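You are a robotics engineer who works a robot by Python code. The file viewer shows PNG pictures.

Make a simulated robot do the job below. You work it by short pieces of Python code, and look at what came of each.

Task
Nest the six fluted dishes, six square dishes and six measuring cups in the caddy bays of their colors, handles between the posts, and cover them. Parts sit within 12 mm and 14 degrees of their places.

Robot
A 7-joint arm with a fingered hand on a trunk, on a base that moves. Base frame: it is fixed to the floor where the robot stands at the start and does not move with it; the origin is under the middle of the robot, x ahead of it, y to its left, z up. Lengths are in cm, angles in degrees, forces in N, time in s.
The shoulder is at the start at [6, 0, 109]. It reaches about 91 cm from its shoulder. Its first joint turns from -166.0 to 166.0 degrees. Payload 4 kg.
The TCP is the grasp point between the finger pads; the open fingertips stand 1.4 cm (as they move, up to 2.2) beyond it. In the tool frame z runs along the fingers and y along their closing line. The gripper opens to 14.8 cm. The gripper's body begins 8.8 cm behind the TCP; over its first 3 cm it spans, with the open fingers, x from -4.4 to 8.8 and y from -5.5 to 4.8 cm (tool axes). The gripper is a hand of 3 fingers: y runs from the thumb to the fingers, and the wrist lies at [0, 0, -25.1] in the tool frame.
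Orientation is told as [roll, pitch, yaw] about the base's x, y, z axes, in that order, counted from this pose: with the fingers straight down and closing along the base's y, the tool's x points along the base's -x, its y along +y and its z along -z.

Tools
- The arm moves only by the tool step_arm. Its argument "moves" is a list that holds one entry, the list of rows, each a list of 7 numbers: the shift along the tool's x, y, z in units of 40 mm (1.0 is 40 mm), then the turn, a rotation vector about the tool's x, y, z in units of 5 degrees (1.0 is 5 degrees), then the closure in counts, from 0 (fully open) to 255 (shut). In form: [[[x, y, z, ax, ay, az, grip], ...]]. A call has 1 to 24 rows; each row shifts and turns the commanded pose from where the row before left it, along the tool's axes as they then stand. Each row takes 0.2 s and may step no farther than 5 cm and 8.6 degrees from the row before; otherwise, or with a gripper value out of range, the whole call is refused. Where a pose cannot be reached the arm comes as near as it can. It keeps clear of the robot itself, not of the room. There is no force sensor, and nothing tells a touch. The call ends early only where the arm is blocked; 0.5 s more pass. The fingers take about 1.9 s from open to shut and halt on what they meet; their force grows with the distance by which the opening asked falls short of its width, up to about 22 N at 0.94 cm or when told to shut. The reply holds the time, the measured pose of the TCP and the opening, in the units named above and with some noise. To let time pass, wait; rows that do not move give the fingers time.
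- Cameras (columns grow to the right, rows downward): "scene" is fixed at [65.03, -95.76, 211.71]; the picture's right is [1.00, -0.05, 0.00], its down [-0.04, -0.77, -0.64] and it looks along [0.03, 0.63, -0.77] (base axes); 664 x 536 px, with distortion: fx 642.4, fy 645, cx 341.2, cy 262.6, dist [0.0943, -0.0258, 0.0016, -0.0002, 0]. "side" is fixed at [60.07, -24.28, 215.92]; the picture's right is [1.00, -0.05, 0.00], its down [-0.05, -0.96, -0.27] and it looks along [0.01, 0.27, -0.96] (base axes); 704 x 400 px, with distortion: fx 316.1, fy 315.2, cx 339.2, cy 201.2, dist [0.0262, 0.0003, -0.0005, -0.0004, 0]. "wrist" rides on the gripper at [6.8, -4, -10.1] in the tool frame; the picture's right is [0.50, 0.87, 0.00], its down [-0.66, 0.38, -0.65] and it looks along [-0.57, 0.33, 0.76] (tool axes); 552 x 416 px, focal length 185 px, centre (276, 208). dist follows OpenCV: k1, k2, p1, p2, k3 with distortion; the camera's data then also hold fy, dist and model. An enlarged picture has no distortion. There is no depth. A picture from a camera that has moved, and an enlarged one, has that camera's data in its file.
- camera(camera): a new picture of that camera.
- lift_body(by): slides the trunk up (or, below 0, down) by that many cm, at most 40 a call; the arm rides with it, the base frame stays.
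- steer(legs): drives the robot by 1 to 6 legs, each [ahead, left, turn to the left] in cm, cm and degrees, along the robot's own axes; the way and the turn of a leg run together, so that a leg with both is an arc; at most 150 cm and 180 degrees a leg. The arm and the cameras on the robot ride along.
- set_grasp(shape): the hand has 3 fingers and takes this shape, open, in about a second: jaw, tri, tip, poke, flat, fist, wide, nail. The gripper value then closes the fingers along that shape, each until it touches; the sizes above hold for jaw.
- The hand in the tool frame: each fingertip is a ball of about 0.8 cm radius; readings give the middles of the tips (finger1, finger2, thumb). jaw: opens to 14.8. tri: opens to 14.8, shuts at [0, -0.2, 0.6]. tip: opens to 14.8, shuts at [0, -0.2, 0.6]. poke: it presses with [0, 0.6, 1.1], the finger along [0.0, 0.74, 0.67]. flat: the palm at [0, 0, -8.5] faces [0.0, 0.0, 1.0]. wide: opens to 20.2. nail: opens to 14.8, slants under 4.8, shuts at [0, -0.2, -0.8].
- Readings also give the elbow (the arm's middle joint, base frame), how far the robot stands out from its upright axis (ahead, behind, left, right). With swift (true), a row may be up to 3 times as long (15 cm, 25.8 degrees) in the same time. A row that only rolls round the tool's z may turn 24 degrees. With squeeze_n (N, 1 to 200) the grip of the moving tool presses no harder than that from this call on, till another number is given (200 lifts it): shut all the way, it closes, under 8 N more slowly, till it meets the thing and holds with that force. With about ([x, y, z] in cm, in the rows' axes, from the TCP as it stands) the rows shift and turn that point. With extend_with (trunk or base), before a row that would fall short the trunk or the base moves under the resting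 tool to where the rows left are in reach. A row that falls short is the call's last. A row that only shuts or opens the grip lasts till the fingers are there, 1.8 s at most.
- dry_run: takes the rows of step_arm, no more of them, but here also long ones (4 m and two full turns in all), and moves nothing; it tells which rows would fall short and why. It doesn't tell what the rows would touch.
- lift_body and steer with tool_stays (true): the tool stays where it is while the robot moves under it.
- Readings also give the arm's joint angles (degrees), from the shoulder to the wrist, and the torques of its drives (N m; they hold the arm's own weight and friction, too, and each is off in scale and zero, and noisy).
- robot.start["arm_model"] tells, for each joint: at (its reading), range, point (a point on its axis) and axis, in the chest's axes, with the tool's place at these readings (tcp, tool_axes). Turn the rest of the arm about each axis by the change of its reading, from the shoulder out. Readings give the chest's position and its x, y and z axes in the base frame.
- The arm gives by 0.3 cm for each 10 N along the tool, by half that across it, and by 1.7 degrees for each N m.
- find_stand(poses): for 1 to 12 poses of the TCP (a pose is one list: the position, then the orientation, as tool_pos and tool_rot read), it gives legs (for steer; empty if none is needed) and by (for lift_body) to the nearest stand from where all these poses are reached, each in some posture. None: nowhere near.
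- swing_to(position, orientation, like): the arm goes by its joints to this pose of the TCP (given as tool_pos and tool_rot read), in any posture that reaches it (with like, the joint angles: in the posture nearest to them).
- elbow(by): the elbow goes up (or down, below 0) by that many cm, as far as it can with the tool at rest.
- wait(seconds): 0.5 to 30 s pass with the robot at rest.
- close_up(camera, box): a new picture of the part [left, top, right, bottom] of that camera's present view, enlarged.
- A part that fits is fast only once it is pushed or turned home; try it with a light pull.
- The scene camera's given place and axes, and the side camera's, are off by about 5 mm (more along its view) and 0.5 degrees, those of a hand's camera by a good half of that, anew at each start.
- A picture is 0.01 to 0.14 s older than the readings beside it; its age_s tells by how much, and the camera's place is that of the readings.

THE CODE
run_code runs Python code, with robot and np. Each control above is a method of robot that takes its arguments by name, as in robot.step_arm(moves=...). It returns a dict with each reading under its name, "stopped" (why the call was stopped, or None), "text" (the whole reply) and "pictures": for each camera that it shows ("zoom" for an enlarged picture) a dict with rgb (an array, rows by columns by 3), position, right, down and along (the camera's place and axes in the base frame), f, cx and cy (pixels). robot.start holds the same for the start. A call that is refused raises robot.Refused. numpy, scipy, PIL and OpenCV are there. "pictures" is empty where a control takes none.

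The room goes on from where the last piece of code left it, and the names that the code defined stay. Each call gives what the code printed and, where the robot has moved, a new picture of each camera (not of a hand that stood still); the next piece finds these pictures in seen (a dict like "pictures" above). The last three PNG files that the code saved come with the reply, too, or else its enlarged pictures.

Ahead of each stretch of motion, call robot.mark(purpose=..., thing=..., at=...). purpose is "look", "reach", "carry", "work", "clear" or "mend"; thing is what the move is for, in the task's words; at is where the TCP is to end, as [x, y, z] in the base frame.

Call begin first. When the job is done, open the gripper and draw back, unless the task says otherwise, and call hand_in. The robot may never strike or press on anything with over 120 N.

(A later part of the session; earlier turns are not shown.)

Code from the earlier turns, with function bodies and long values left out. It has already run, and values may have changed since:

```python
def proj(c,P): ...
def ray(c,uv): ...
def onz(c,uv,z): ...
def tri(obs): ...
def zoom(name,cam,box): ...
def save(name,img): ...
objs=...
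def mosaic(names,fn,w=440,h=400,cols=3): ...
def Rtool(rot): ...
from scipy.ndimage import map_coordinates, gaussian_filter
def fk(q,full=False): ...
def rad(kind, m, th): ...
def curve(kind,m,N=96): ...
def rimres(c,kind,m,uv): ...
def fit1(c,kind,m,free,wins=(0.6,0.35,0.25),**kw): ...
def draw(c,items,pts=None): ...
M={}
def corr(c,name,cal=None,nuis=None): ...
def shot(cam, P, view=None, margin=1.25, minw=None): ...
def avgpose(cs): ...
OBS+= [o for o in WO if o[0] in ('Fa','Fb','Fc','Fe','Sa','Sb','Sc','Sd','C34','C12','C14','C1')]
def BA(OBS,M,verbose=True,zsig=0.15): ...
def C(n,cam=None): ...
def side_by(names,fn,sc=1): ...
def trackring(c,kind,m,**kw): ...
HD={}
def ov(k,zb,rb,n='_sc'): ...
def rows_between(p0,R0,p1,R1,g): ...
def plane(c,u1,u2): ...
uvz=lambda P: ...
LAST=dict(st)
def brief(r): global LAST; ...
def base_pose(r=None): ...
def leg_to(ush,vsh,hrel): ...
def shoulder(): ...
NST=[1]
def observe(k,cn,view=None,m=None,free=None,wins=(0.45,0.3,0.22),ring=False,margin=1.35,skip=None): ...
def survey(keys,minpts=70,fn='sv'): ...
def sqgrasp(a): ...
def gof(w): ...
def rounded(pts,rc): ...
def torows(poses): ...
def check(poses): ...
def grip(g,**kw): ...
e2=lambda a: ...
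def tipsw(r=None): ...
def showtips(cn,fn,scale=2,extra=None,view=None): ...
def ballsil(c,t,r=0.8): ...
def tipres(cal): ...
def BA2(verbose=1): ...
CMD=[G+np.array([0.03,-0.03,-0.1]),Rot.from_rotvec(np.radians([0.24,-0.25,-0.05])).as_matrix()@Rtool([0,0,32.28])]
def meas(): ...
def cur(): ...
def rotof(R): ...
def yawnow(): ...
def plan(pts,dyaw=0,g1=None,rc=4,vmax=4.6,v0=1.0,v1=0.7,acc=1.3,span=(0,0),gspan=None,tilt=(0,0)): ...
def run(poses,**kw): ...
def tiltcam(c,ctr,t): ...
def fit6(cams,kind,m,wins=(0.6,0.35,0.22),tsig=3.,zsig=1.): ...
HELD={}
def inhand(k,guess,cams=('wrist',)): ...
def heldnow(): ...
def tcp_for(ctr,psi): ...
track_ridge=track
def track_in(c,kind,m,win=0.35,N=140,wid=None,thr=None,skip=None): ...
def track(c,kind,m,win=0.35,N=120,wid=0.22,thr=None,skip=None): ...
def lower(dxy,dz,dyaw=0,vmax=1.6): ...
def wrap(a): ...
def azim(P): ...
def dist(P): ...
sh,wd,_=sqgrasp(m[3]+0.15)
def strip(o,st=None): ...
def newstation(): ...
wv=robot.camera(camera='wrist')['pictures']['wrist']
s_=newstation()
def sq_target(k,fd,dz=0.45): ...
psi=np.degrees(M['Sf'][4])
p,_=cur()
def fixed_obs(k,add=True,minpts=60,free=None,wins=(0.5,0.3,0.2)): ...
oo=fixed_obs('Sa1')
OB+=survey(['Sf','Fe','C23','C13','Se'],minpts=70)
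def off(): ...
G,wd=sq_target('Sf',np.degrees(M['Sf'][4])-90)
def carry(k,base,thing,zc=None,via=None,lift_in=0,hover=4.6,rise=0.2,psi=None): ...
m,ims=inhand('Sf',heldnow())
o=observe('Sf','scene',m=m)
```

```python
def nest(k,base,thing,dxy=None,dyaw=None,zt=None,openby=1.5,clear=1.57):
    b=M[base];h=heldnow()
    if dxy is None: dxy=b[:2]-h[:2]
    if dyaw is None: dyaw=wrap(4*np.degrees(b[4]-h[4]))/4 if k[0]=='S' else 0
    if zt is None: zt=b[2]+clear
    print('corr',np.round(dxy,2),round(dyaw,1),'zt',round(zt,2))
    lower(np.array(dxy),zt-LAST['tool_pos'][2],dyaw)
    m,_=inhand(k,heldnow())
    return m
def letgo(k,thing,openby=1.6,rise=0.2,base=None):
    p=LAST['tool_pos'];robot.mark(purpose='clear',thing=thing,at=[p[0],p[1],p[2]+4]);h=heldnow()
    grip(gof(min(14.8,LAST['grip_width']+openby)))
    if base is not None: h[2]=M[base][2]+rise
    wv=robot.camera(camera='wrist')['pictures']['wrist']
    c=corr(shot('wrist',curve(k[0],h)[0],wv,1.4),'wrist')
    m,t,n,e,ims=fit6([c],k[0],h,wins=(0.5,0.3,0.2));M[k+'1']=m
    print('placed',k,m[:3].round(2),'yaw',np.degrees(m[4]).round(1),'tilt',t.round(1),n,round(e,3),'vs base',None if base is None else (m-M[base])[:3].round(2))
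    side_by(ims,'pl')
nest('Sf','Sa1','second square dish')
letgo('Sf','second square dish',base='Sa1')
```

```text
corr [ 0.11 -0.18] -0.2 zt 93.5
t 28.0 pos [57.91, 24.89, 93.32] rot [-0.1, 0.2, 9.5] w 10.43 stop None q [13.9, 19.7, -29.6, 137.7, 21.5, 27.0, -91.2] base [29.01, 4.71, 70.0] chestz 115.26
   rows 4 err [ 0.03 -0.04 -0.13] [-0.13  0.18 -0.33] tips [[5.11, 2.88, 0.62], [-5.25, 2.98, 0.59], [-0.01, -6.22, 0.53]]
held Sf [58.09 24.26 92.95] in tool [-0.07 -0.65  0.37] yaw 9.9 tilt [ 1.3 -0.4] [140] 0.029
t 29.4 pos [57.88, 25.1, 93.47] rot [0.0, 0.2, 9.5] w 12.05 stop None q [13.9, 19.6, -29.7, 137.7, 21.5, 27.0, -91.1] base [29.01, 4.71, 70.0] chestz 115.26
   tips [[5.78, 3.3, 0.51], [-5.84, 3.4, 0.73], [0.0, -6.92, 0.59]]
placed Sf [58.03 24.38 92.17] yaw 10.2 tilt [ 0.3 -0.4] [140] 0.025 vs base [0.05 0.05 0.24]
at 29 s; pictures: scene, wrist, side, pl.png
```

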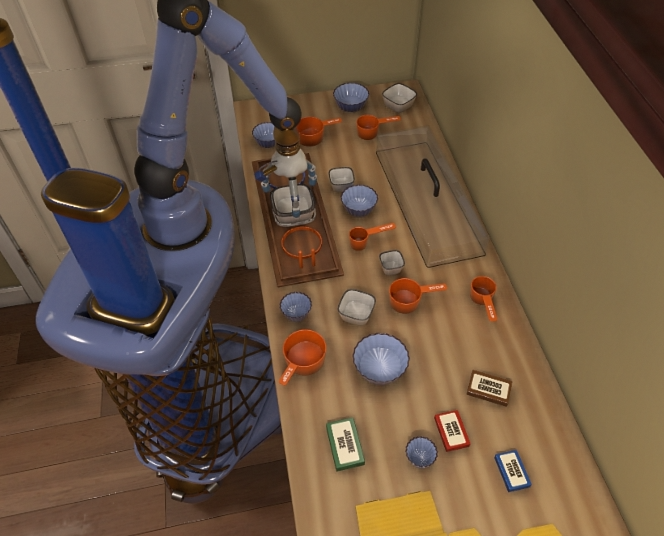

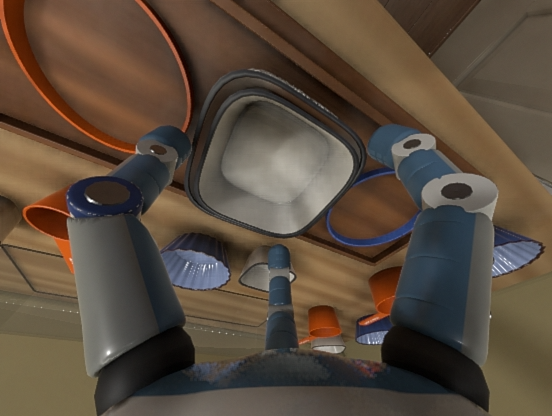

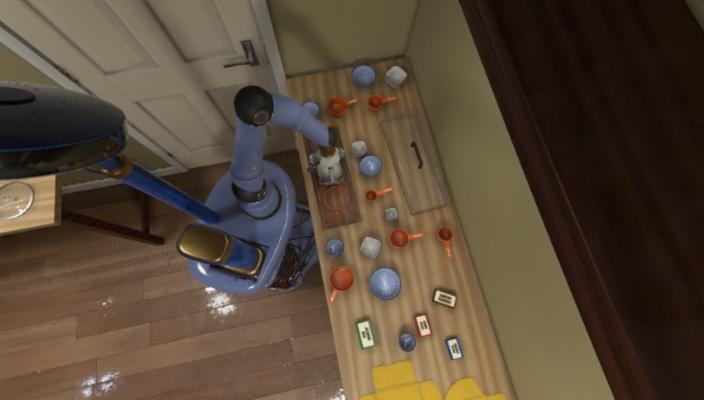

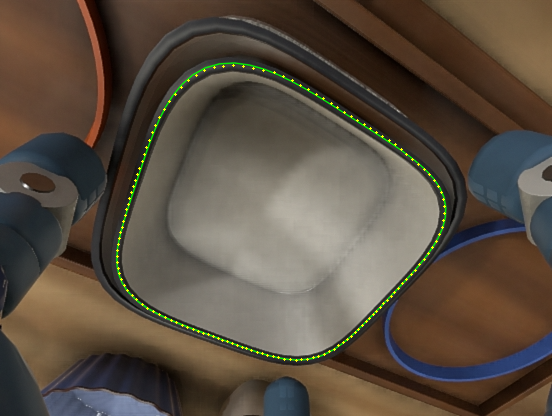

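```python
def reach(G,psi,w,thing,zc=98.5,via=None,hover=0,inw=0):
    robot.mark(purpose='reach',thing=thing,at=[float(v) for v in G])
    p,_=cur();zc=max(zc,p[2]+3) if p[2]<zc else zc
    top=np.r_[G[:2],zc]-e2(azim(G))*inw
    pts=([np.r_[p[:2],zc]] if p[2]<zc-0.5 else [])+([] if via is None else [np.r_[v[:2],zc] for v in via])+[top,G+[0,0,hover]]
    rc=[(3,6)]*(p[2]<zc-0.5)+[(10,10)]*(0 if via is None else len(via))+[(7,max(1,zc-G[2]-hover-3.2))]
    return run(plan(pts,psi-yawnow(),gof(w),rc=rc,span=(3.5 if p[2]<zc-0.5 else 0,5),v1=0.4,acc=1.1))
G=M['Fe'][:3]+[0,0,0.15]
reach(G,-40,14.0,'largest fluted dish')
wv=robot.camera(camera='wrist')['pictures']['wrist'];o=observe('Fe','wrist',wv);print((o['m']-M['Fe']).round(2),len(o['uv']),o['e']);OB.append(strip(o,newstation()))
grip(255,squeeze_n=10)
m,ims=inhand('Fe',M['Fe']);print(M['Fe'])
carry('Fe','Fr','largest fluted dish',rise=M['Fe'][2]+0.8-M['Fr'][2],hover=2.8,psi=-42)
m,ims=inhand('Fe',heldnow());o=observe('Fe','scene',m=m);print(o['m'].round(2),len(o['uv']),M['Fr'].round(2));side_by(ims+[o['im']],'ih')
```

```text
Traceback (most recent call last):
  File "code30", line 10, in <module>
    reach(G,-40,14.0,'largest fluted dish')
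    ~~~~~^^^^^^^^^^^^^^^^^^^^^^^^^^^^^^^^^^
  File "code30", line 7, in reach
    rc=[(3,6)]*(p[2]<zc-0.5)+[(10,10)]*(0 if via is None else len(via))+[(7,max(1,zc-G[2]-hover-3.2))]
       ~~~~~~~^^~~~~~~~~~~~~
TypeError: can't multiply sequence by non-int of type 'numpy.bool'
at 29 s; pictures: none, as the robot has not moved
```

```python
def reach(G,psi,w,thing,zc=98.5,via=None,hover=0,inw=0):
    robot.mark(purpose='reach',thing=thing,at=[float(v) for v in G])
    p,_=cur();up=int(p[2]<zc-1.5)
    top=np.r_[G[:2],zc]-e2(azim(G))*inw
    pts=[np.r_[p[:2],zc]]*up+([] if via is None else [np.r_[v[:2],zc] for v in via])+[top,G+[0,0,hover]]
    rc=[(3,6)]*up+[(10,10)]*(0 if via is None else len(via))+[(7,max(1,zc-G[2]-hover-3.2))]
    return run(plan(pts,psi-yawnow(),gof(w),rc=rc,span=(3.5*up,5),v1=0.4,acc=1.1))
G=M['Fe'][:3]+[0,0,0.15]
reach(G,-40,14.0,'largest fluted dish')
wv=robot.camera(camera='wrist')['pictures']['wrist'];o=observe('Fe','wrist',wv);print((o['m']-M['Fe']).round(2),len(o['uv']),o['e']);OB.append(strip(o,newstation()))
grip(255,squeeze_n=10)
m,ims=inhand('Fe',M['Fe']);print(M['Fe'])
carry('Fe','Fr','largest fluted dish',rise=M['Fe'][2]+0.8-M['Fr'][2],hover=2.8,psi=-42)
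m,ims=inhand('Fe',heldnow());o=observe('Fe','scene',m=m);print(o['m'].round(2),len(o['uv']),M['Fr'].round(2));side_by(ims+[o['im']],'ih')
```

```text
t 33.2 pos [77.15, -23.28, 91.24] rot [0.0, 0.1, -40.1] w 13.94 stop None q [83.2, 59.6, -41.0, 74.6, 40.5, 60.6, -109.9] base [29.01, 4.71, 70.0] chestz 115.21
   rows 17 err [-0.1   0.   -0.02] [ 0.06  0.08 -0.1 ] tips [[6.69, 3.88, 0.59], [-6.78, 3.92, 0.63], [-0.03, -7.73, 0.56]]
[0.14 0.01 0.   0.   0.   0.  ] 140 0.058940863234589545
t 35.1 pos [77.17, -23.25, 91.25] rot [-0.1, 0.1, -40.1] w 11.66 stop None q [83.2, 59.5, -41.0, 74.6, 40.4, 60.5, -109.9] base [29.01, 4.71, 70.0] chestz 115.21
   tips [[5.59, 3.27, 0.62], [-5.68, 3.23, 0.59], [0.06, -6.6, 0.65]]
held Fe [ 77.23 -23.33  91.18] in tool [-0.1  -0.02  0.07] yaw -0.0 tilt [ 0.6 -0.7] [137] 0.055
[ 77.24515472 -23.28420831  91.10907816   5.97043293   0.           4.        ]
t 39.4 pos [55.96, 37.41, 94.78] rot [-0.1, -0.1, -42.3] w 11.6 stop None q [-16.7, 29.2, -45.5, 125.2, 33.8, 38.6, -30.3] base [29.01, 4.71, 70.0] chestz 115.21
   rows 19 err [0.27 0.17 0.01] [-0.14 -0.01 -0.3 ] tips [[5.57, 3.17, 0.59], [-5.69, 3.25, 0.74], [0.06, -6.6, 0.65]]
held Fe [55.82 37.38 94.69] in tool [ 0.08 -0.11  0.09] yaw -0.0 tilt [ 0.7 -0.9] [138] 0.059
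[55.83 37.32 94.69  5.97 -0.    4.  ] 92 [55.75 37.17 88.87  5.28  0.    4.  ]
at 39 s; pictures: scene, wrist, side, ih.png
```

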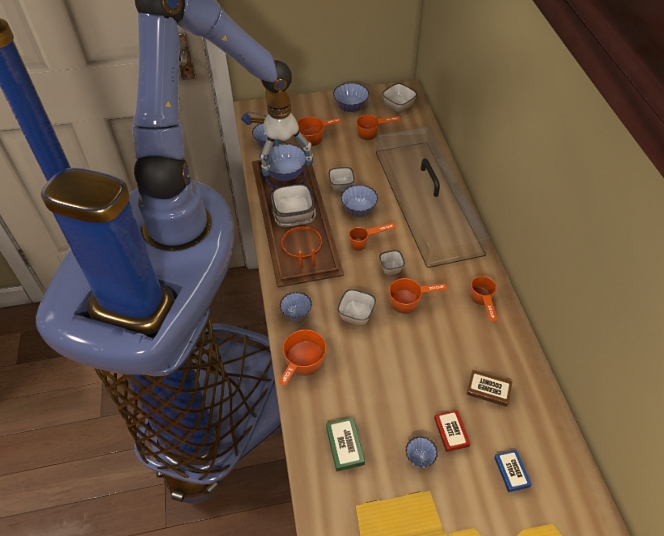

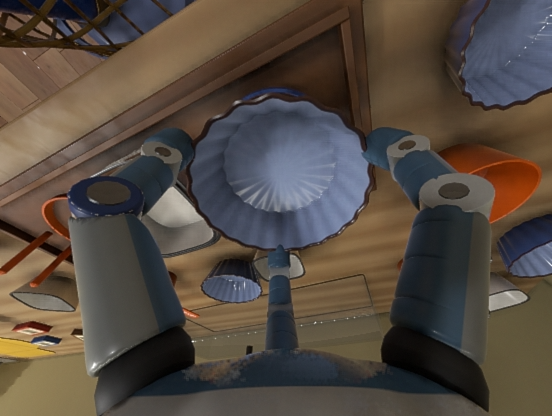

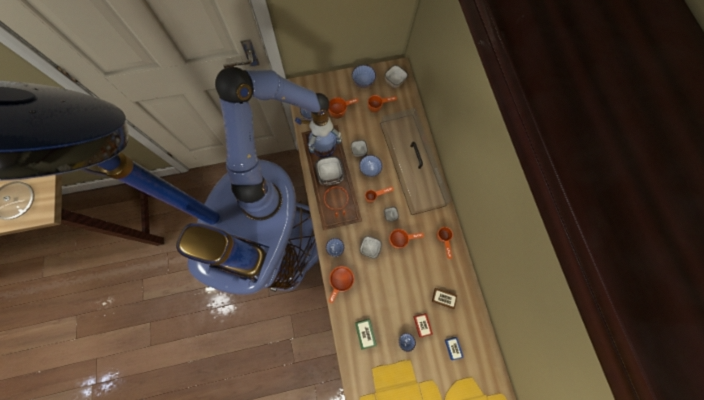

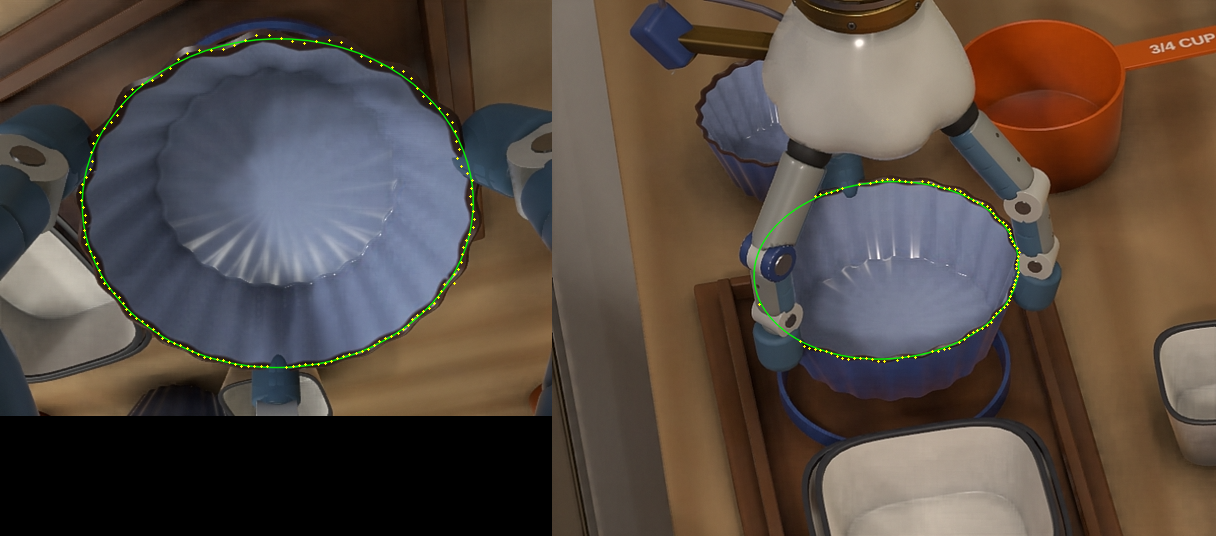

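```python
nest('Fe','Fr','largest fluted dish',zt=92.05)
letgo('Fe','largest fluted dish',openby=1.9)
print(M['Fr'])
def handle_pts(m,phi,w=1.8,L=9.68,dz=0.03):
    a=e2(phi);b=e2(phi+90);c=m[:3]+[0,0,dz]
    return np.array([c+a*m[3]+b*w/2,c+a*L+b*w/2,c+a*L-b*w/2,c+a*m[3]-b*w/2])
def handle_fit(c,m,phi0,rng=7,w=1.8,dz=0.0):
    im=c['rgb'].astype(np.float32)+4;g=gaussian_filter(np.log(im[...,0])-0.5*np.log(im[...,1])-0.5*np.log(im[...,2]),0.7)
    rr=np.linspace(max(m[3]+1,5.6),9.0,30);ph=phi0+np.arange(-rng,rng+.01,0.1);sc=[]
    for p in ph:
        s=[]
        for sg in(1,-1):
            v=[]
            for o in(w/2-0.1,w/2+0.1):
                uv=proj(c,m[:3]+[0,0,dz]+rr[:,None]*e2(p)+sg*o*e2(p+90))-0.5;v.append(map_coordinates(g,[uv[:,1],uv[:,0]],order=1,mode='nearest'))
            s.append(np.clip(v[0]-v[1],-0.3,0.6).mean())
        sc.append(s)
    sc=np.array(sc);t=sc.sum(1);k=t>t.max()*0.85
    return float((ph[k]*t[k]).sum()/t[k].sum()),ph[sc.argmax(0)].round(1),t.max().round(2)
for k in HD:
    res=[handle_fit(C(k+n),M[k],HD[k]) for n in('_sc','_si')];print(k,round(HD[k],1),res);HD[k]=np.mean([r[0] for r in res])
a,w=C('r1_sc'),C('r1_w')
P1=tri([(a,(312,271)),(w,(131,248))])[0];P2=tri([(a,(387.5,258)),(w,(127,307))])[0];PM=(P1+P2)/2
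d=PM-M['Cr'][:3];print(P1,P2,np.degrees(np.arctan2(d[1],d[0])),np.hypot(*d[:2]))
```

```text
corr [-0.07 -0.21] 0 zt 92.05
t 40.5 pos [55.76, 37.06, 92.01] rot [-0.1, -0.1, -42.3] w 11.6 stop None q [-12.8, 32.1, -41.1, 126.3, 38.0, 34.4, -34.2] base [29.01, 4.71, 70.0] chestz 115.21
   rows 4 err [ 0.14  0.03 -0.03] [-0.14 -0.01 -0.3 ] tips [[5.66, 3.03, 0.58], [-5.69, 3.25, 0.74], [0.06, -6.6, 0.65]]
held Fe [55.88 36.99 92.09] in tool [-0.14  0.02 -0.08] yaw 0.0 tilt [ 0.6 -1. ] [138] 0.061
t 41.9 pos [55.74, 37.08, 92.05] rot [0.0, 0.0, -42.3] w 13.48 stop None q [-12.9, 32.1, -41.1, 126.4, 38.0, 34.5, -34.2] base [29.01, 4.71, 70.0] chestz 115.21
   tips [[6.58, 3.79, 0.62], [-6.66, 3.79, 0.58], [-0.08, -7.6, 0.62]]
placed Fe [55.82 36.98 92.01] yaw -0.0 tilt [ 0.  -0.3] [139] 0.058 vs base None
[55.75123278 37.16650779 88.86987463  5.28091573  0.          4.        ]
C34 15.1 [(14.777597933400076, array([15.9, 14.1]), np.float32(0.92)), (15.422395235474479, array([15.8, 14.8]), np.float32(0.87))]
C12 8.2 [(8.12849721192214, array([9.1, 7.4]), np.float32(1.03)), (8.77572947743652, array([9.1, 8.3]), np.float32(1.06))]
C14 15.0 [(15.095085284905052, array([15.5, 14.3]), np.float32(1.15)), (15.442622190194632, array([15.7, 15.1]), np.float32(0.84))]
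C23 5.9 [(5.430447190502159, array([5.6, 4.7]), np.float32(1.19)), (6.076093447131322, array([6.1, 5.9]), np.float32(1.03))]
C13 -87.9 [(-87.60677852562232, array([-87.9, -88.2]), np.float32(1.2)), (-87.50766493146251, array([-87.4, -87.7]), np.float32(1.16))]
C1 -119.5 [(-119.77691143019182, array([-119.1, -120. ]), np.float32(1.05)), (-119.8763876733425, array([-119.8, -119.9]), np.float32(1.0))]
[60.03335803  5.00793298 93.7006529 ] [63.08183507  5.54690752 93.72876486] -79.50985896056348 7.456470887587423
at 42 s; pictures: scene, wrist, side, pl.png
```

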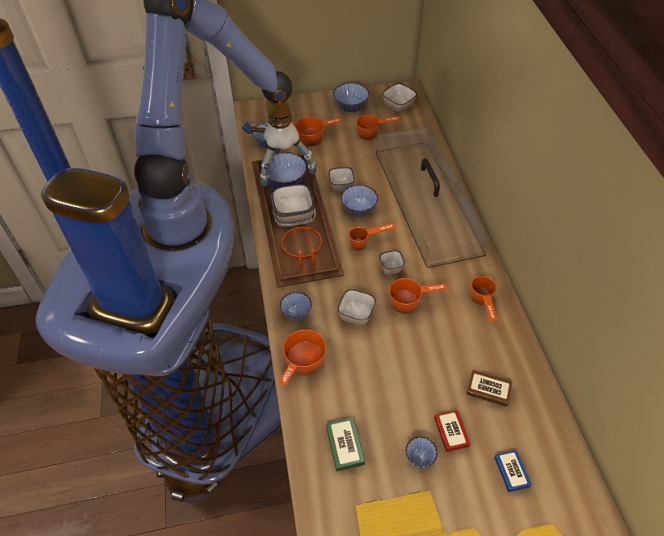

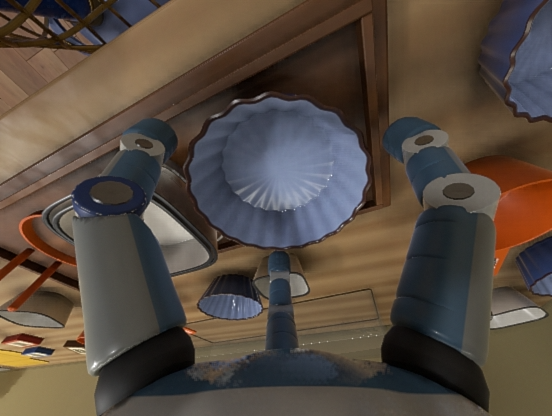

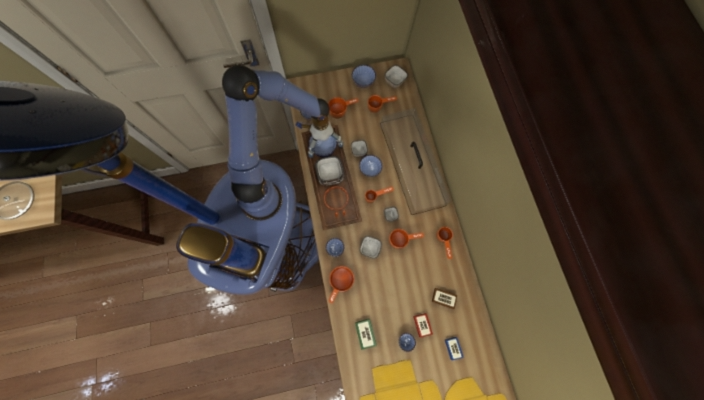

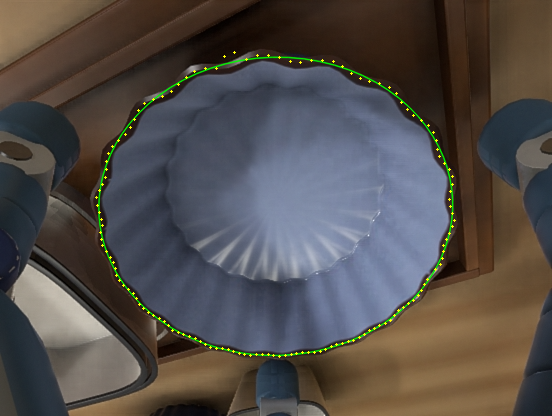

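```python
HT=-79.6
def cup_pick(k,rel,thing,dz=0.4,via=None,inw=0,sq=8):
    # rel: tool yaw minus handle direction
    G=M[k][:3]+[0,0,dz];psi=HD[k]+rel
    reach(G,psi,2*M[k][3]+0.2+1.7,thing,via=via,inw=inw)
    wv=robot.camera(camera='wrist')['pictures']['wrist'];o=observe(k,'wrist',wv);print('seen',(o['m']-M[k])[:2].round(2),len(o['uv']),round(o['e'],3))
    assert np.abs((o['m']-M[k])[:2]).max()<0.5
    grip(255,squeeze_n=sq)
    m,ims=inhand(k,M[k]);print(M[k].round(2));return cup_handle(k,HD[k],m)
def cup_handle(k,phi0,m,cams=('wrist','scene')):
    wv=robot.camera(camera='wrist')['pictures']['wrist'];ims=[];res={}
    for cn in cams:
        P=np.vstack([curve('C',m)[0],handle_pts(m,phi0)]);c=shot(cn,P,wv if cn=='wrist' else None,1.25)
        if c is None: continue
        c=corr(c,cn);mm=m.copy()
        if cn!='wrist':
            m2,uv,e=fit1(c,'C',m,[0,1],wins=(0.3,0.2))
            if len(uv)>50 and e<0.06: mm=m2
        r=handle_fit(c,mm,phi0,w=1.85);res[cn]=r;print('  handle',cn,mm[:2].round(2),round(r[0],1),r[1],r[2])
        ims.append(draw(c,[curve('C',mm)[0],handle_pts(mm,r[0],1.85)]))
    side_by(ims,'ih');return res
res=cup_pick('C1',62,'1 cup',via=[(63,8)])
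```

```text
t 45.9 pos [60.77, -20.54, 92.03] rot [0.0, -0.2, -57.8] w 11.22 stop None q [81.3, 41.6, -44.4, 112.6, 42.5, 43.4, -113.5] base [29.01, 4.71, 70.0] chestz 115.34
   rows 18 err [-0.01  0.08 -0.1 ] [-0.17 -0.11  0.03] tips [[5.53, 3.2, 0.59], [-5.49, 3.24, 0.6], [0.03, -6.45, 0.59]]
seen [0.15 0.04] 51 0.103
t 47.7 pos [60.79, -20.52, 92.08] rot [0.0, -0.3, -57.8] w 8.88 stop None q [81.2, 41.5, -44.5, 112.7, 42.5, 43.4, -113.4] base [29.01, 4.71, 70.0] chestz 115.34
   tips [[4.41, 2.49, 0.57], [-4.54, 2.48, 0.55], [-0.06, -5.52, 0.65]]
held C1 [ 60.62 -20.67  91.98] in tool [-0.04 -0.23  0.1 ] yaw -0.0 tilt [-0.1 -0.9] [111] 0.051
[ 60.78 -20.62  91.73   4.59   0.     4.  ]
  handle wrist [ 60.62 -20.67] -121.0 [-121.1 -116. ] 0.08
  handle scene [ 60.53 -20.88] -120.4 [-120.  -120.4] 1.19
at 48 s; pictures: scene, wrist, side, ih.png
```

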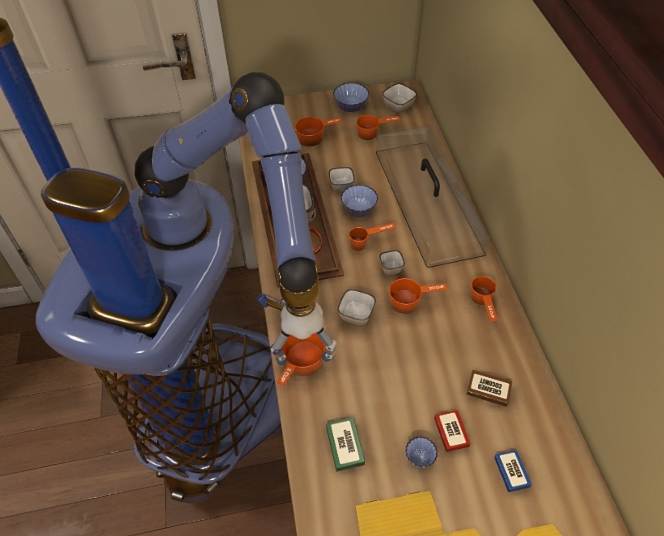

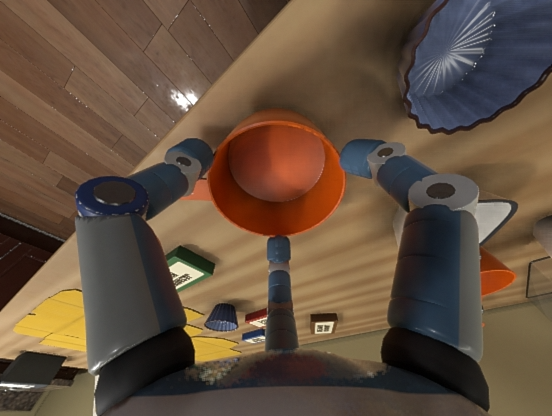

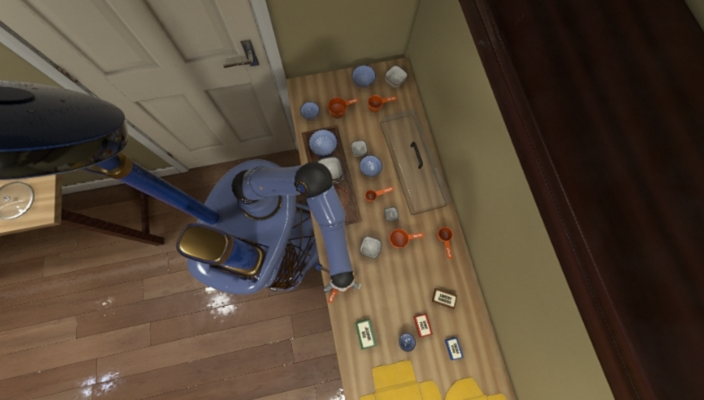

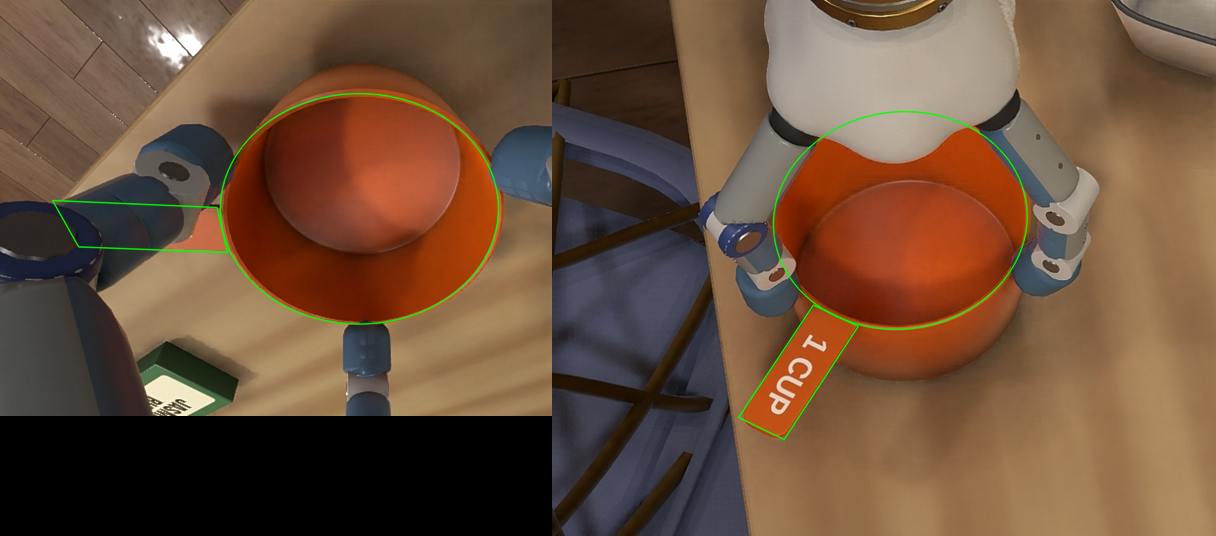

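```python
DC=[0.1]
def track_cup(c,kind,m,win=0.35,N=140,thr=0.07):
    mi=np.array(m,float);mi[3]-=DC[0];P,th=curve('C',mi,N);dep=(P-c['position'])@c['along'];uv=proj(c,P)-0.5
    tg=np.roll(uv,-1,0)-np.roll(uv,1,0);tg/=np.linalg.norm(tg,axis=1,keepdims=True)+1e-9;nr=np.stack([tg[:,1],-tg[:,0]],1)
    if ((uv-uv.mean(0))*nr).sum()<0: nr=-nr
    s=np.abs(((proj(c,curve('C',mi+[0,0,0,0.01,0,0],N)[0])-0.5-uv)*nr).sum(1))/0.01
    im=c['rgb'].astype(np.float32);g=gaussian_filter(np.log(im[...,0]*0.4+im[...,1]+6),0.6);org=gaussian_filter(im[...,0]/(im[...,1]+im[...,2]+5),0.6)
    ts=np.linspace(-win,win,61);sp=np.maximum(s,0.7*s.max())
    def samp(o,G=g):
        xy=uv[:,None,:]+(ts[None,:]*sp[:,None]+np.reshape(o,(-1,1)))[...,None]*nr[:,None,:]
        return sum(map_coordinates(G,[xy[...,1]+k*tg[:,None,1],xy[...,0]+k*tg[:,None,0]],order=1,mode='nearest') for k in (-2,-1,0,1,2))/5
    d=np.maximum(1.0,0.045*s);sc=(samp(d)-samp(-d))*(samp(d,org)>1.25)*(samp(-d,org)>1.1)
    j=sc.argmax(1);best=sc.max(1);H,W=g.shape;out=uv+(ts[j]*sp+DC[0]*s)[:,None]*nr
    ok=(best>thr)&(j>0)&(j<len(ts)-1)&(out[:,0]>4)&(out[:,0]<W-4)&(out[:,1]>4)&(out[:,1]<H-4)&(dep>1)
    return out[ok]+0.5
for k in HD:
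  for n in ('_sc','_si'):
    c=C(k+n);uv=track_cup(c,'C',M[k]);r=rimres(c,'C',M[k],uv);print(k,n,len(uv),np.median(r).round(3),r.std().round(3),end=' | ')
print()
def track(c,kind,m,win=0.35,N=120,wid=0.22,thr=None,skip=None):
    if thr is not None: return track_ridge(c,kind,m,win,N,wid,thr,skip)
    return track_cup(c,kind,m,win) if kind=='C' else track_in(c,kind,m,win)
m,ims=inhand('C1',M['C1']);m,ims2=inhand('C1',M['C1'],cams=('wrist','scene'));side_by(ims2,'ih2');print(cup_handle('C1',HD['C1'],m))
```

```text
C34 _sc 140 0.0 0.028 | C34 _si 140 -0.012 0.02 | C12 _sc 140 -0.012 0.027 | C12 _si 140 -0.023 0.027 | C14 _sc 140 -0.035 0.014 | C14 _si 140 -0.035 0.013 | C23 _sc 140 -0.012 0.019 | C23 _si 140 -0.035 0.034 | C13 _sc 140 -0.023 0.028 | C13 _si 140 -0.035 0.028 | C1 _sc 140 -0.0 0.031 | C1 _si 129 -0.023 0.044 | 
held C1 [ 60.68 -20.6   91.9 ] in tool [-0.01 -0.14  0.18] yaw 0.0 tilt [ 0.1 -0.2] [130] 0.037
held C1 [ 60.65 -20.69  91.84] in tool [-0.07 -0.21  0.25] yaw 0.0 tilt [ 1.1 -1.6] [129, 84] 0.058
  handle wrist [ 60.65 -20.69] -120.3 [-120.4 -116.9] 0.12
  handle scene [ 60.58 -20.77] -120.6 [-120.4 -120.6] 1.18
{'wrist': (-120.32685784731169, array([-120.4, -116.9]), np.float32(0.12)), 'scene': (-120.62612894068727, array([-120.4, -120.6]), np.float32(1.18))}
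at 48 s; pictures: ih2.png, ih.png
```

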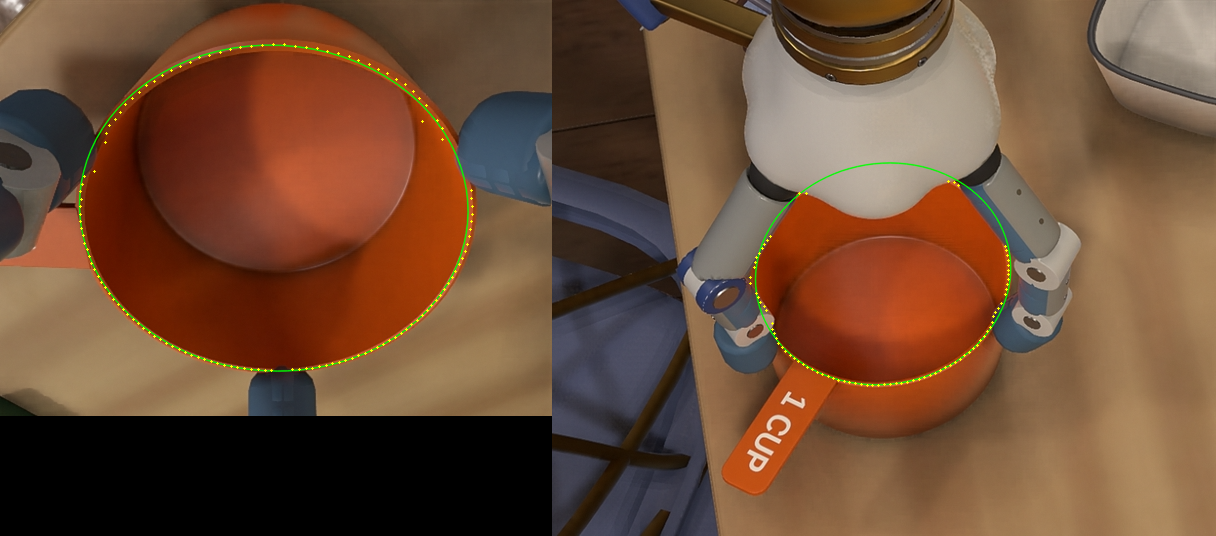

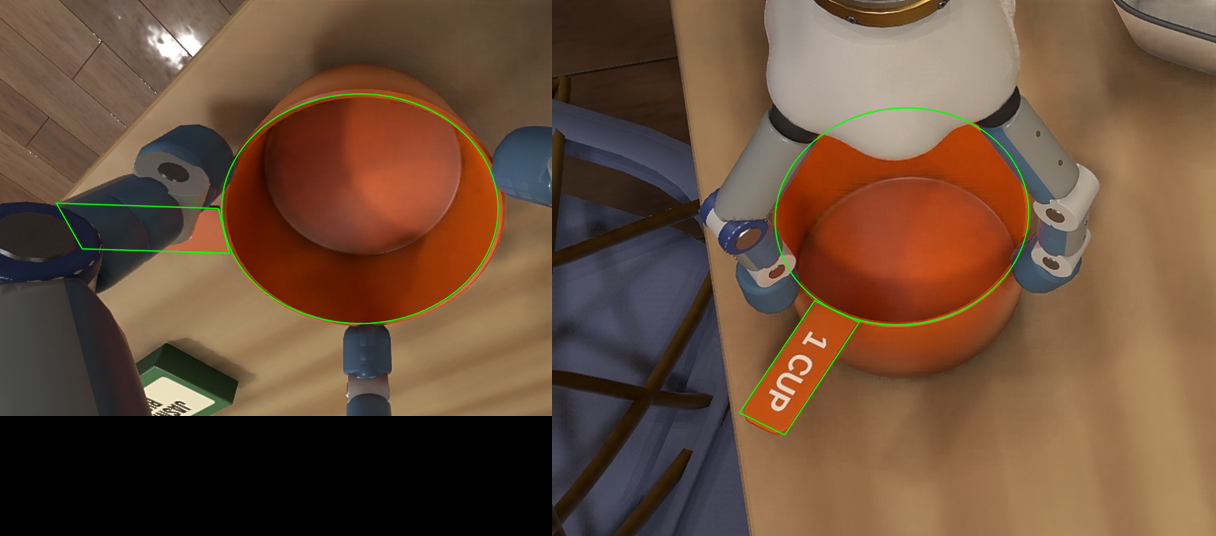

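```python
DC[0]=0.115
m,ims=inhand('C1',M['C1']);HELD['h']=-120.4-LAST['tool_rot'][2]
carry('C1','Cr','1 cup',rise=M['C1'][2]+0.8-M['Cr'][2],hover=2.9,psi=HT-HELD['h'],zc=100.8)
def cup_hover(k,base):
    m,ims=inhand(k,heldnow());res=cup_handle(k,HELD['h']+LAST['tool_rot'][2],m,cams=('wrist','scene','side'))
    print('base',M[base][:3].round(2),'expected handle',round(HELD['h']+LAST['tool_rot'][2],1));return m,res
m,res=cup_hover('C1','Cr')
```

```text
held C1 [ 60.65 -20.59  91.93] in tool [ 0.01 -0.15  0.15] yaw -0.0 tilt [ 0.1 -0.2] [130] 0.032
t 50.5 pos [60.26, 12.95, 95.53] rot [-0.1, -0.1, -17.1] w 8.88 stop None q [24.2, 16.1, -43.8, 139.7, 22.1, 30.4, -89.2] base [29.01, 4.71, 70.0] chestz 115.2
   rows 12 err [ 0.    0.2  -0.05] [-0.12 -0.07 -0.1 ] tips [[4.41, 2.49, 0.57], [-4.54, 2.48, 0.55], [0.01, -5.46, 0.66]]
held C1 [60.14 12.73 95.2 ] in tool [ 0.05 -0.24  0.33] yaw 0.0 tilt [ 0.9 -0.1] [133] 0.045
  handle wrist [60.14 12.73] -77.3 [-79.  -72.7] 0.17
  handle scene [60.28 12.62] -76.2 [-79.2 -81.1] 0.31
  handle side [60.26 12.66] -77.3 [-74.3 -80.8] 0.24
base [60.2  12.61 88.86] expected handle -79.7
at 51 s; pictures: scene, wrist, side, ih.png
```

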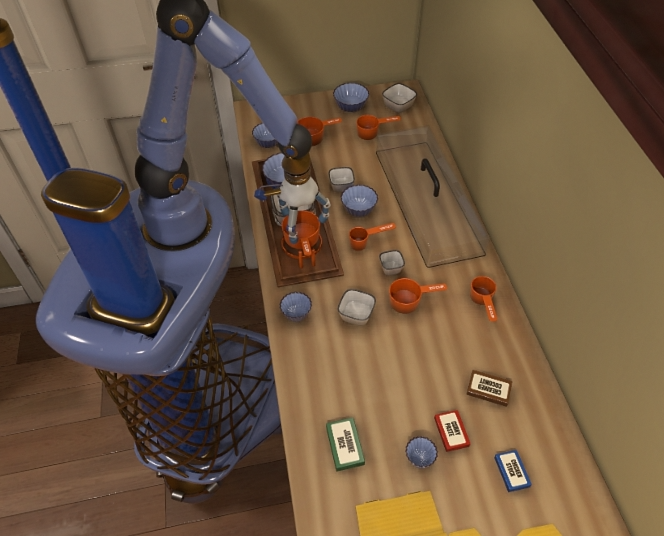

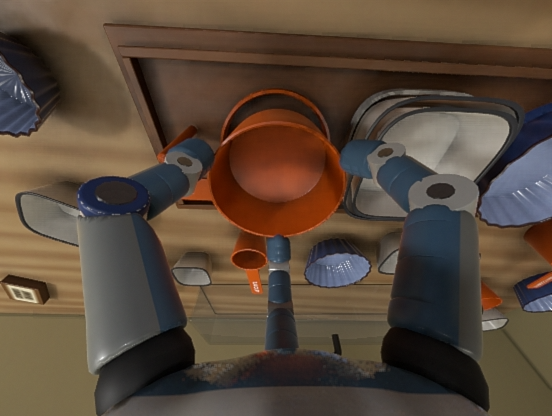

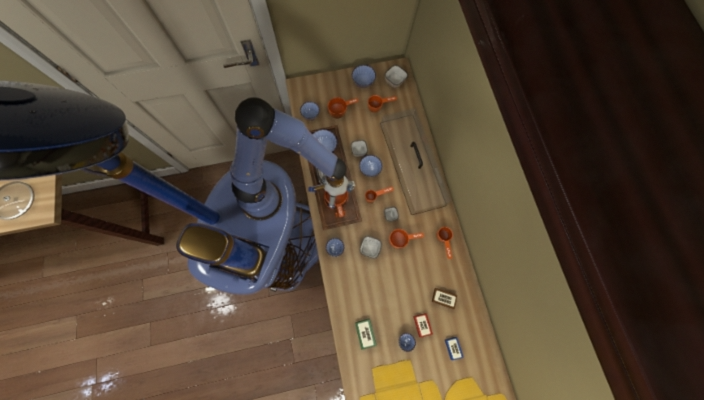

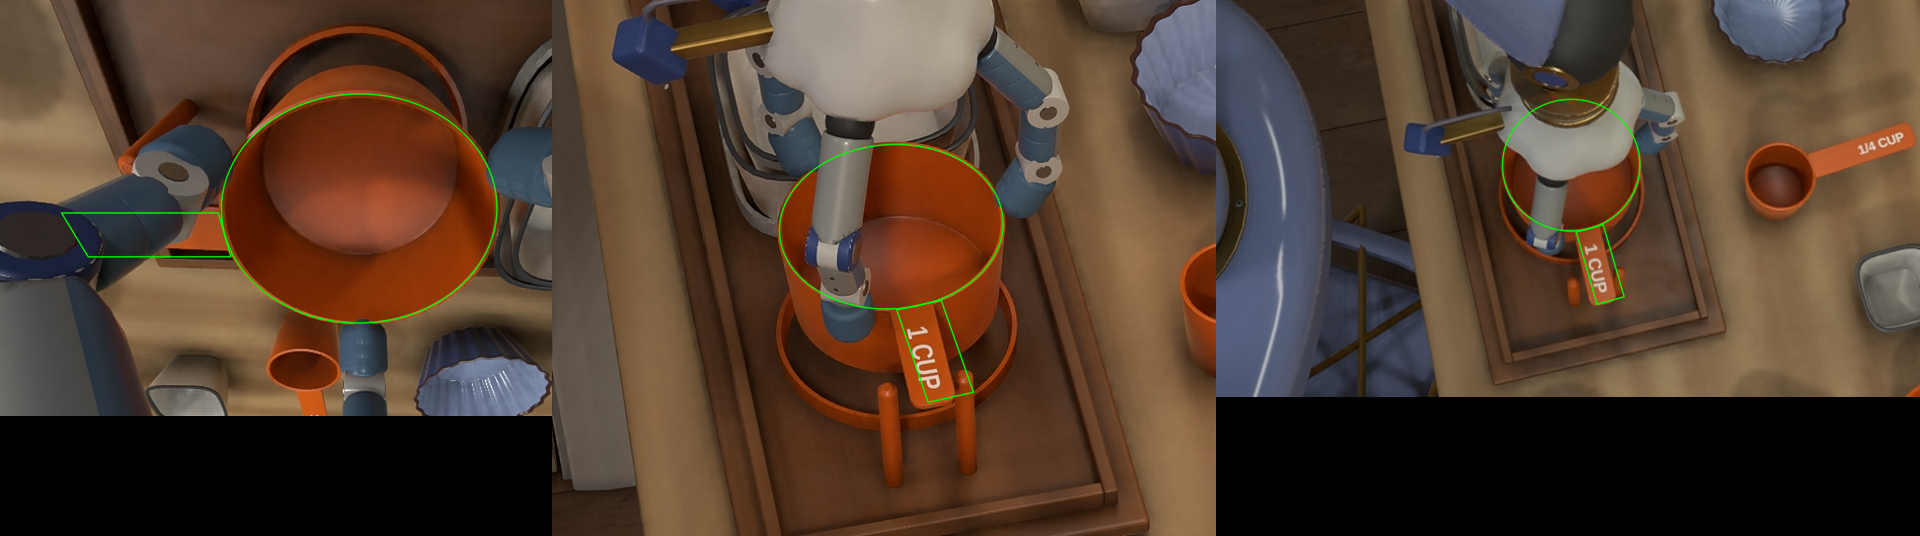

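```python
def text_ctr(c,m,phi0):
    rr=np.arange(5.0,9.7,0.025);ll=np.arange(-1.3,1.3,0.025)
    P=m[:3]+rr[:,None,None]*e2(phi0)+ll[None,:,None]*e2(phi0+90);uv=proj(c,P.reshape(-1,3))-0.5
    im=c['rgb'].astype(np.float32);S=lambda ch:map_coordinates(im[...,ch],[uv[:,1],uv[:,0]],order=1).reshape(len(rr),len(ll))
    B,R_=S(2),S(0);wgt=np.clip((B-np.median(B))/(np.percentile(B,99)-np.median(B)+1e-6)-0.45,0,1)*(R_>np.percentile(R_,60))
    r=(wgt.sum(1)*rr).sum()/wgt.sum();l=(wgt.sum(0)*ll).sum()/wgt.sum()
    return r,l,m[:3]+r*e2(phi0)+l*e2(phi0+90)
TX={}
for k in HD:
    v=[text_ctr(C(k+n),M[k],HD[k])[:2] for n in('_sc','_si')];TX[k]=np.mean(v,0);print(k,np.round(v,2).tolist())
def cup_hover(k,base,cams=('scene','side')):
    m,ims=inhand(k,heldnow());phi=HELD['h']+LAST['tool_rot'][2];out={}
    for cn in cams:
        c=corr(shot(cn,np.vstack([curve('C',m)[0],handle_pts(m,phi)]),None,1.1),cn);mm=m.copy()
        m2,uv,e=fit1(c,'C',m,[0,1],wins=(0.3,0.2))
        if len(uv)>50 and e<0.06: mm=m2
        r,l,P=text_ctr(c,mm,phi);ph=phi+np.degrees((l-TX[k][1])/r);lat=(mm[:3]+7.46*e2(ph)-PM)@e2(HT+90)
        print('  ',cn,mm[:2].round(2),len(uv),'text r',round(r-TX[k][0],2),'handle',round(ph,1),'off the gap middle',round(lat,2));out[cn]=(mm,ph,lat)
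        ims.append(draw(c,[curve('C',mm)[0],handle_pts(mm,ph,1.85)]+[np.array([q,np.r_[q[:2],m[2]]]) for q in(P1,P2)]))
    side_by(ims[:2],'ih');print('base',M[base][:3].round(2),'expected handle',round(phi,1));return m,out
m,res=cup_hover('C1','Cr')
```

```text
C34 [[7.49, 0.18], [7.45, 0.14]]
C12 [[7.46, 0.16], [7.49, 0.13]]
C14 [[7.46, 0.11], [7.44, 0.07]]
C23 [[7.45, 0.08], [7.43, 0.06]]
C13 [[7.38, 0.03], [7.42, 0.06]]
C1 [[7.44, -0.03], [7.52, 0.0]]
held C1 [60.13 12.73 95.21] in tool [ 0.06 -0.25  0.32] yaw 0.0 tilt [ 0.9 -0.1] [130] 0.047
   scene [60.28 12.61] 109 text r 0.06 handle -79.9 off the gap middle 0.02
   side [60.26 12.66] 66 text r 0.06 handle -79.8 off the gap middle 0.03
base [60.2  12.61 88.86] expected handle -79.7
at 51 s; pictures: ih.png
```

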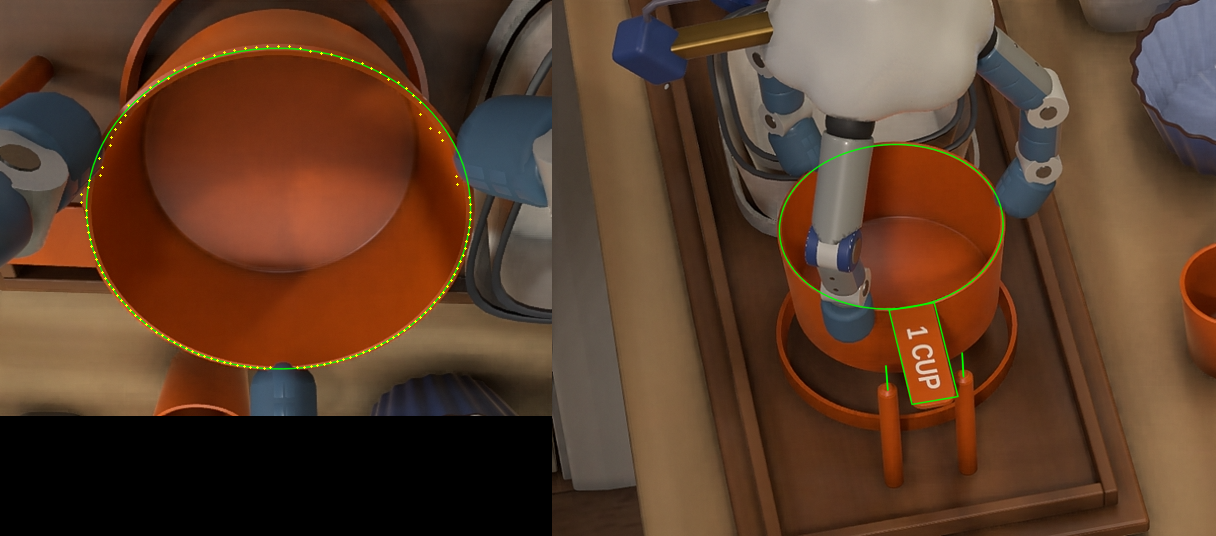

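```python
for k in ('C34','C12','C14','C23'): HD[k]+=np.degrees(TX[k][1]/7.45)*0.6
for k in TX: TX[k][1]=0.0
nest('C1','Cr','1 cup',dxy=[-0.02,-0.03],dyaw=0.1,zt=92.88)
letgo('C1','1 cup',openby=1.25)
print(M['Cr'])
```

```text
corr [-0.02 -0.03] 0.1 zt 92.88
t 51.6 pos [60.13, 12.86, 93.13] rot [0.0, -0.1, -17.1] w 8.88 stop None q [30.1, 20.5, -37.9, 140.6, 29.3, 25.9, -95.9] base [29.01, 4.71, 70.0] chestz 115.2
   rows 3 err [-0.11  0.14  0.2 ] [-0.03 -0.1  -0.2 ] tips [[4.41, 2.49, 0.57], [-4.54, 2.48, 0.55], [0.01, -5.46, 0.66]]
held C1 [60.19 12.67 92.55] in tool [-0.12 -0.16  0.58] yaw -0.0 tilt [ 0.6 -0.1] [133] 0.04
t 52.9 pos [60.15, 12.86, 93.13] rot [0.0, -0.1, -17.1] w 10.06 stop None q [30.2, 20.4, -37.9, 140.6, 29.4, 25.9, -96.0] base [29.01, 4.71, 70.0] chestz 115.19
   tips [[5.05, 2.87, 0.6], [-5.12, 2.83, 0.65], [-0.05, -5.91, 0.6]]
placed C1 [60.21 12.67 92.52] yaw -0.0 tilt [ 0.2 -0. ] [135] 0.033 vs base None
[60.20002424 12.60926555 88.85580515  4.98785946  0.          4.        ]
at 53 s; pictures: scene, wrist, side, pl.png
```

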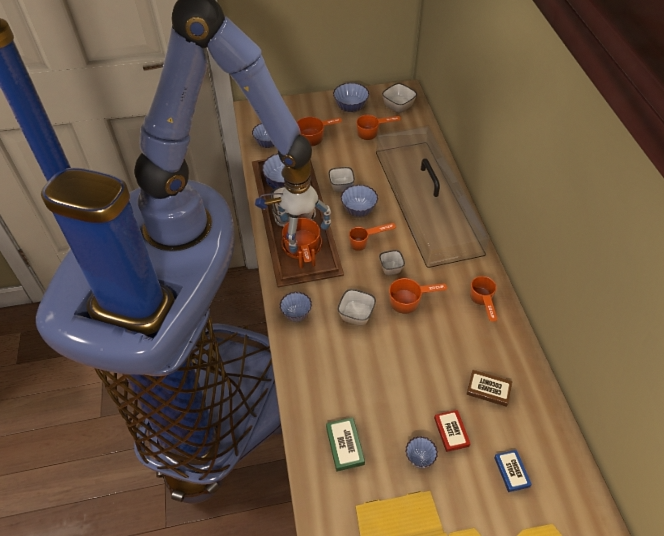

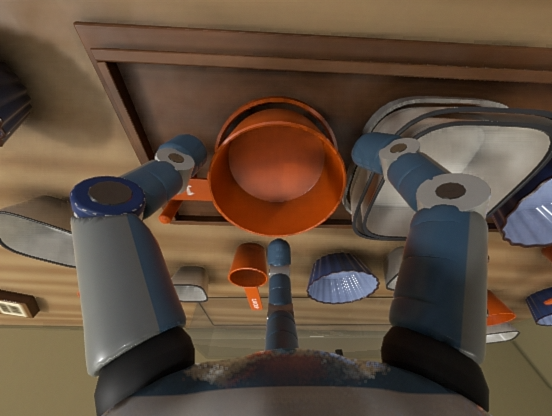

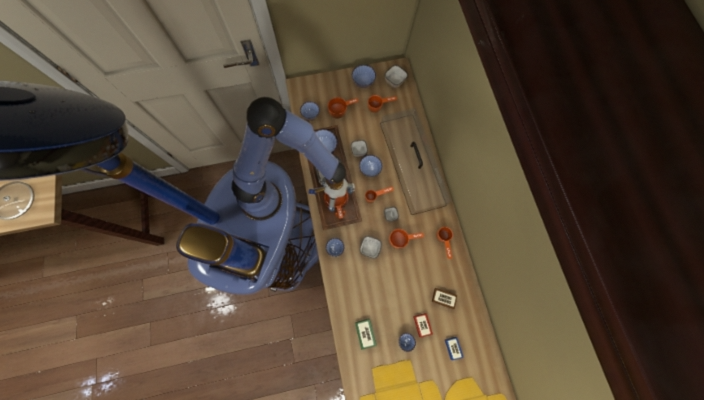

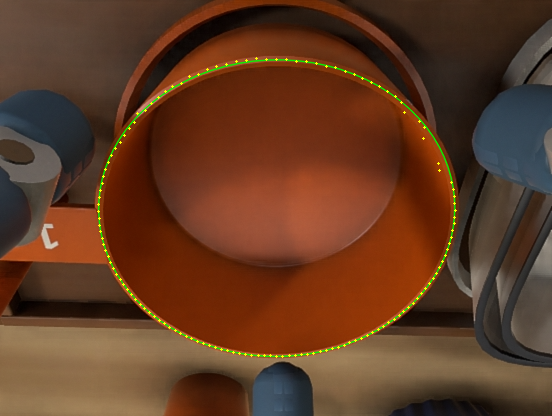

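```python
def cup_pick(k,rel,thing,dz=0.1,via=None,inw=0,sq=8):
    G=M[k][:3]+[0,0,dz];psi=HD[k]+rel
    reach(G,psi,2*M[k][3]+0.2+1.7,thing,via=via,inw=inw)
    wv=robot.camera(camera='wrist')['pictures']['wrist'];o=observe(k,'wrist',wv);print('seen',(o['m']-M[k])[:2].round(2),len(o['uv']),round(o['e'],3))
    assert np.abs((o['m']-M[k])[:2]).max()<0.5
    y0=LAST['tool_rot'][2]
    grip(255,squeeze_n=sq)
    m,ims=inhand(k,M[k]);print(M[k].round(2));HELD['h']=HD[k]-y0
    cup_handle(k,HD[k],m)
cup_pick('C34',30,'3/4 cup')
oo=fixed_obs('C11');oo+=fixed_obs('Sf1');side_by([oo[0]['im'],oo[2]['im']],'nest')
```

```text
t 56.3 pos [62.91, 54.69, 91.89] rot [-0.2, 0.0, 45.7] w 10.11 stop None q [3.2, 49.4, -19.0, 82.5, 18.3, 51.1, -93.4] base [29.01, 4.71, 70.0] chestz 115.2
   rows 15 err [0.13 0.21 0.14] [-0.14 -0.14 -0.12] tips [[5.05, 2.87, 0.6], [-5.12, 2.83, 0.65], [-0.05, -5.91, 0.6]]
seen [ 0.02 -0.01] 136 0.012
t 57.8 pos [62.91, 54.69, 91.89] rot [-0.2, 0.0, 45.7] w 8.1 stop None q [3.2, 49.4, -19.0, 82.6, 18.3, 51.0, -93.4] base [29.01, 4.71, 70.0] chestz 115.19
   tips [[4.03, 2.39, 0.61], [-4.03, 2.36, 0.62], [0.01, -4.98, 0.58]]
held C34 [62.98 54.38 91.71] in tool [ 0.17 -0.27  0.18] yaw -0.0 tilt [0.2 0.1] [124] 0.017
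[62.78 54.48 91.65  4.15  0.    4.  ]
  handle wrist [62.98 54.38] 16.4 [15.9 15.8] 1.2
  handle scene [62.96 54.4 ] 15.8 [16.6 15.2] 0.92
   C11 scene [60.19 12.62 92.52] -0.0 140 0.018 True
   C11 side [60.19 12.6  92.52] -0.0 140 0.012 True
   Sf1 scene [58.   24.55 92.17] 10.2 140 0.022 True
   Sf1 side [58.   24.54 92.17] 10.1 134 0.024 True
at 58 s; pictures: scene, wrist, side, ih.png, nest.png
```

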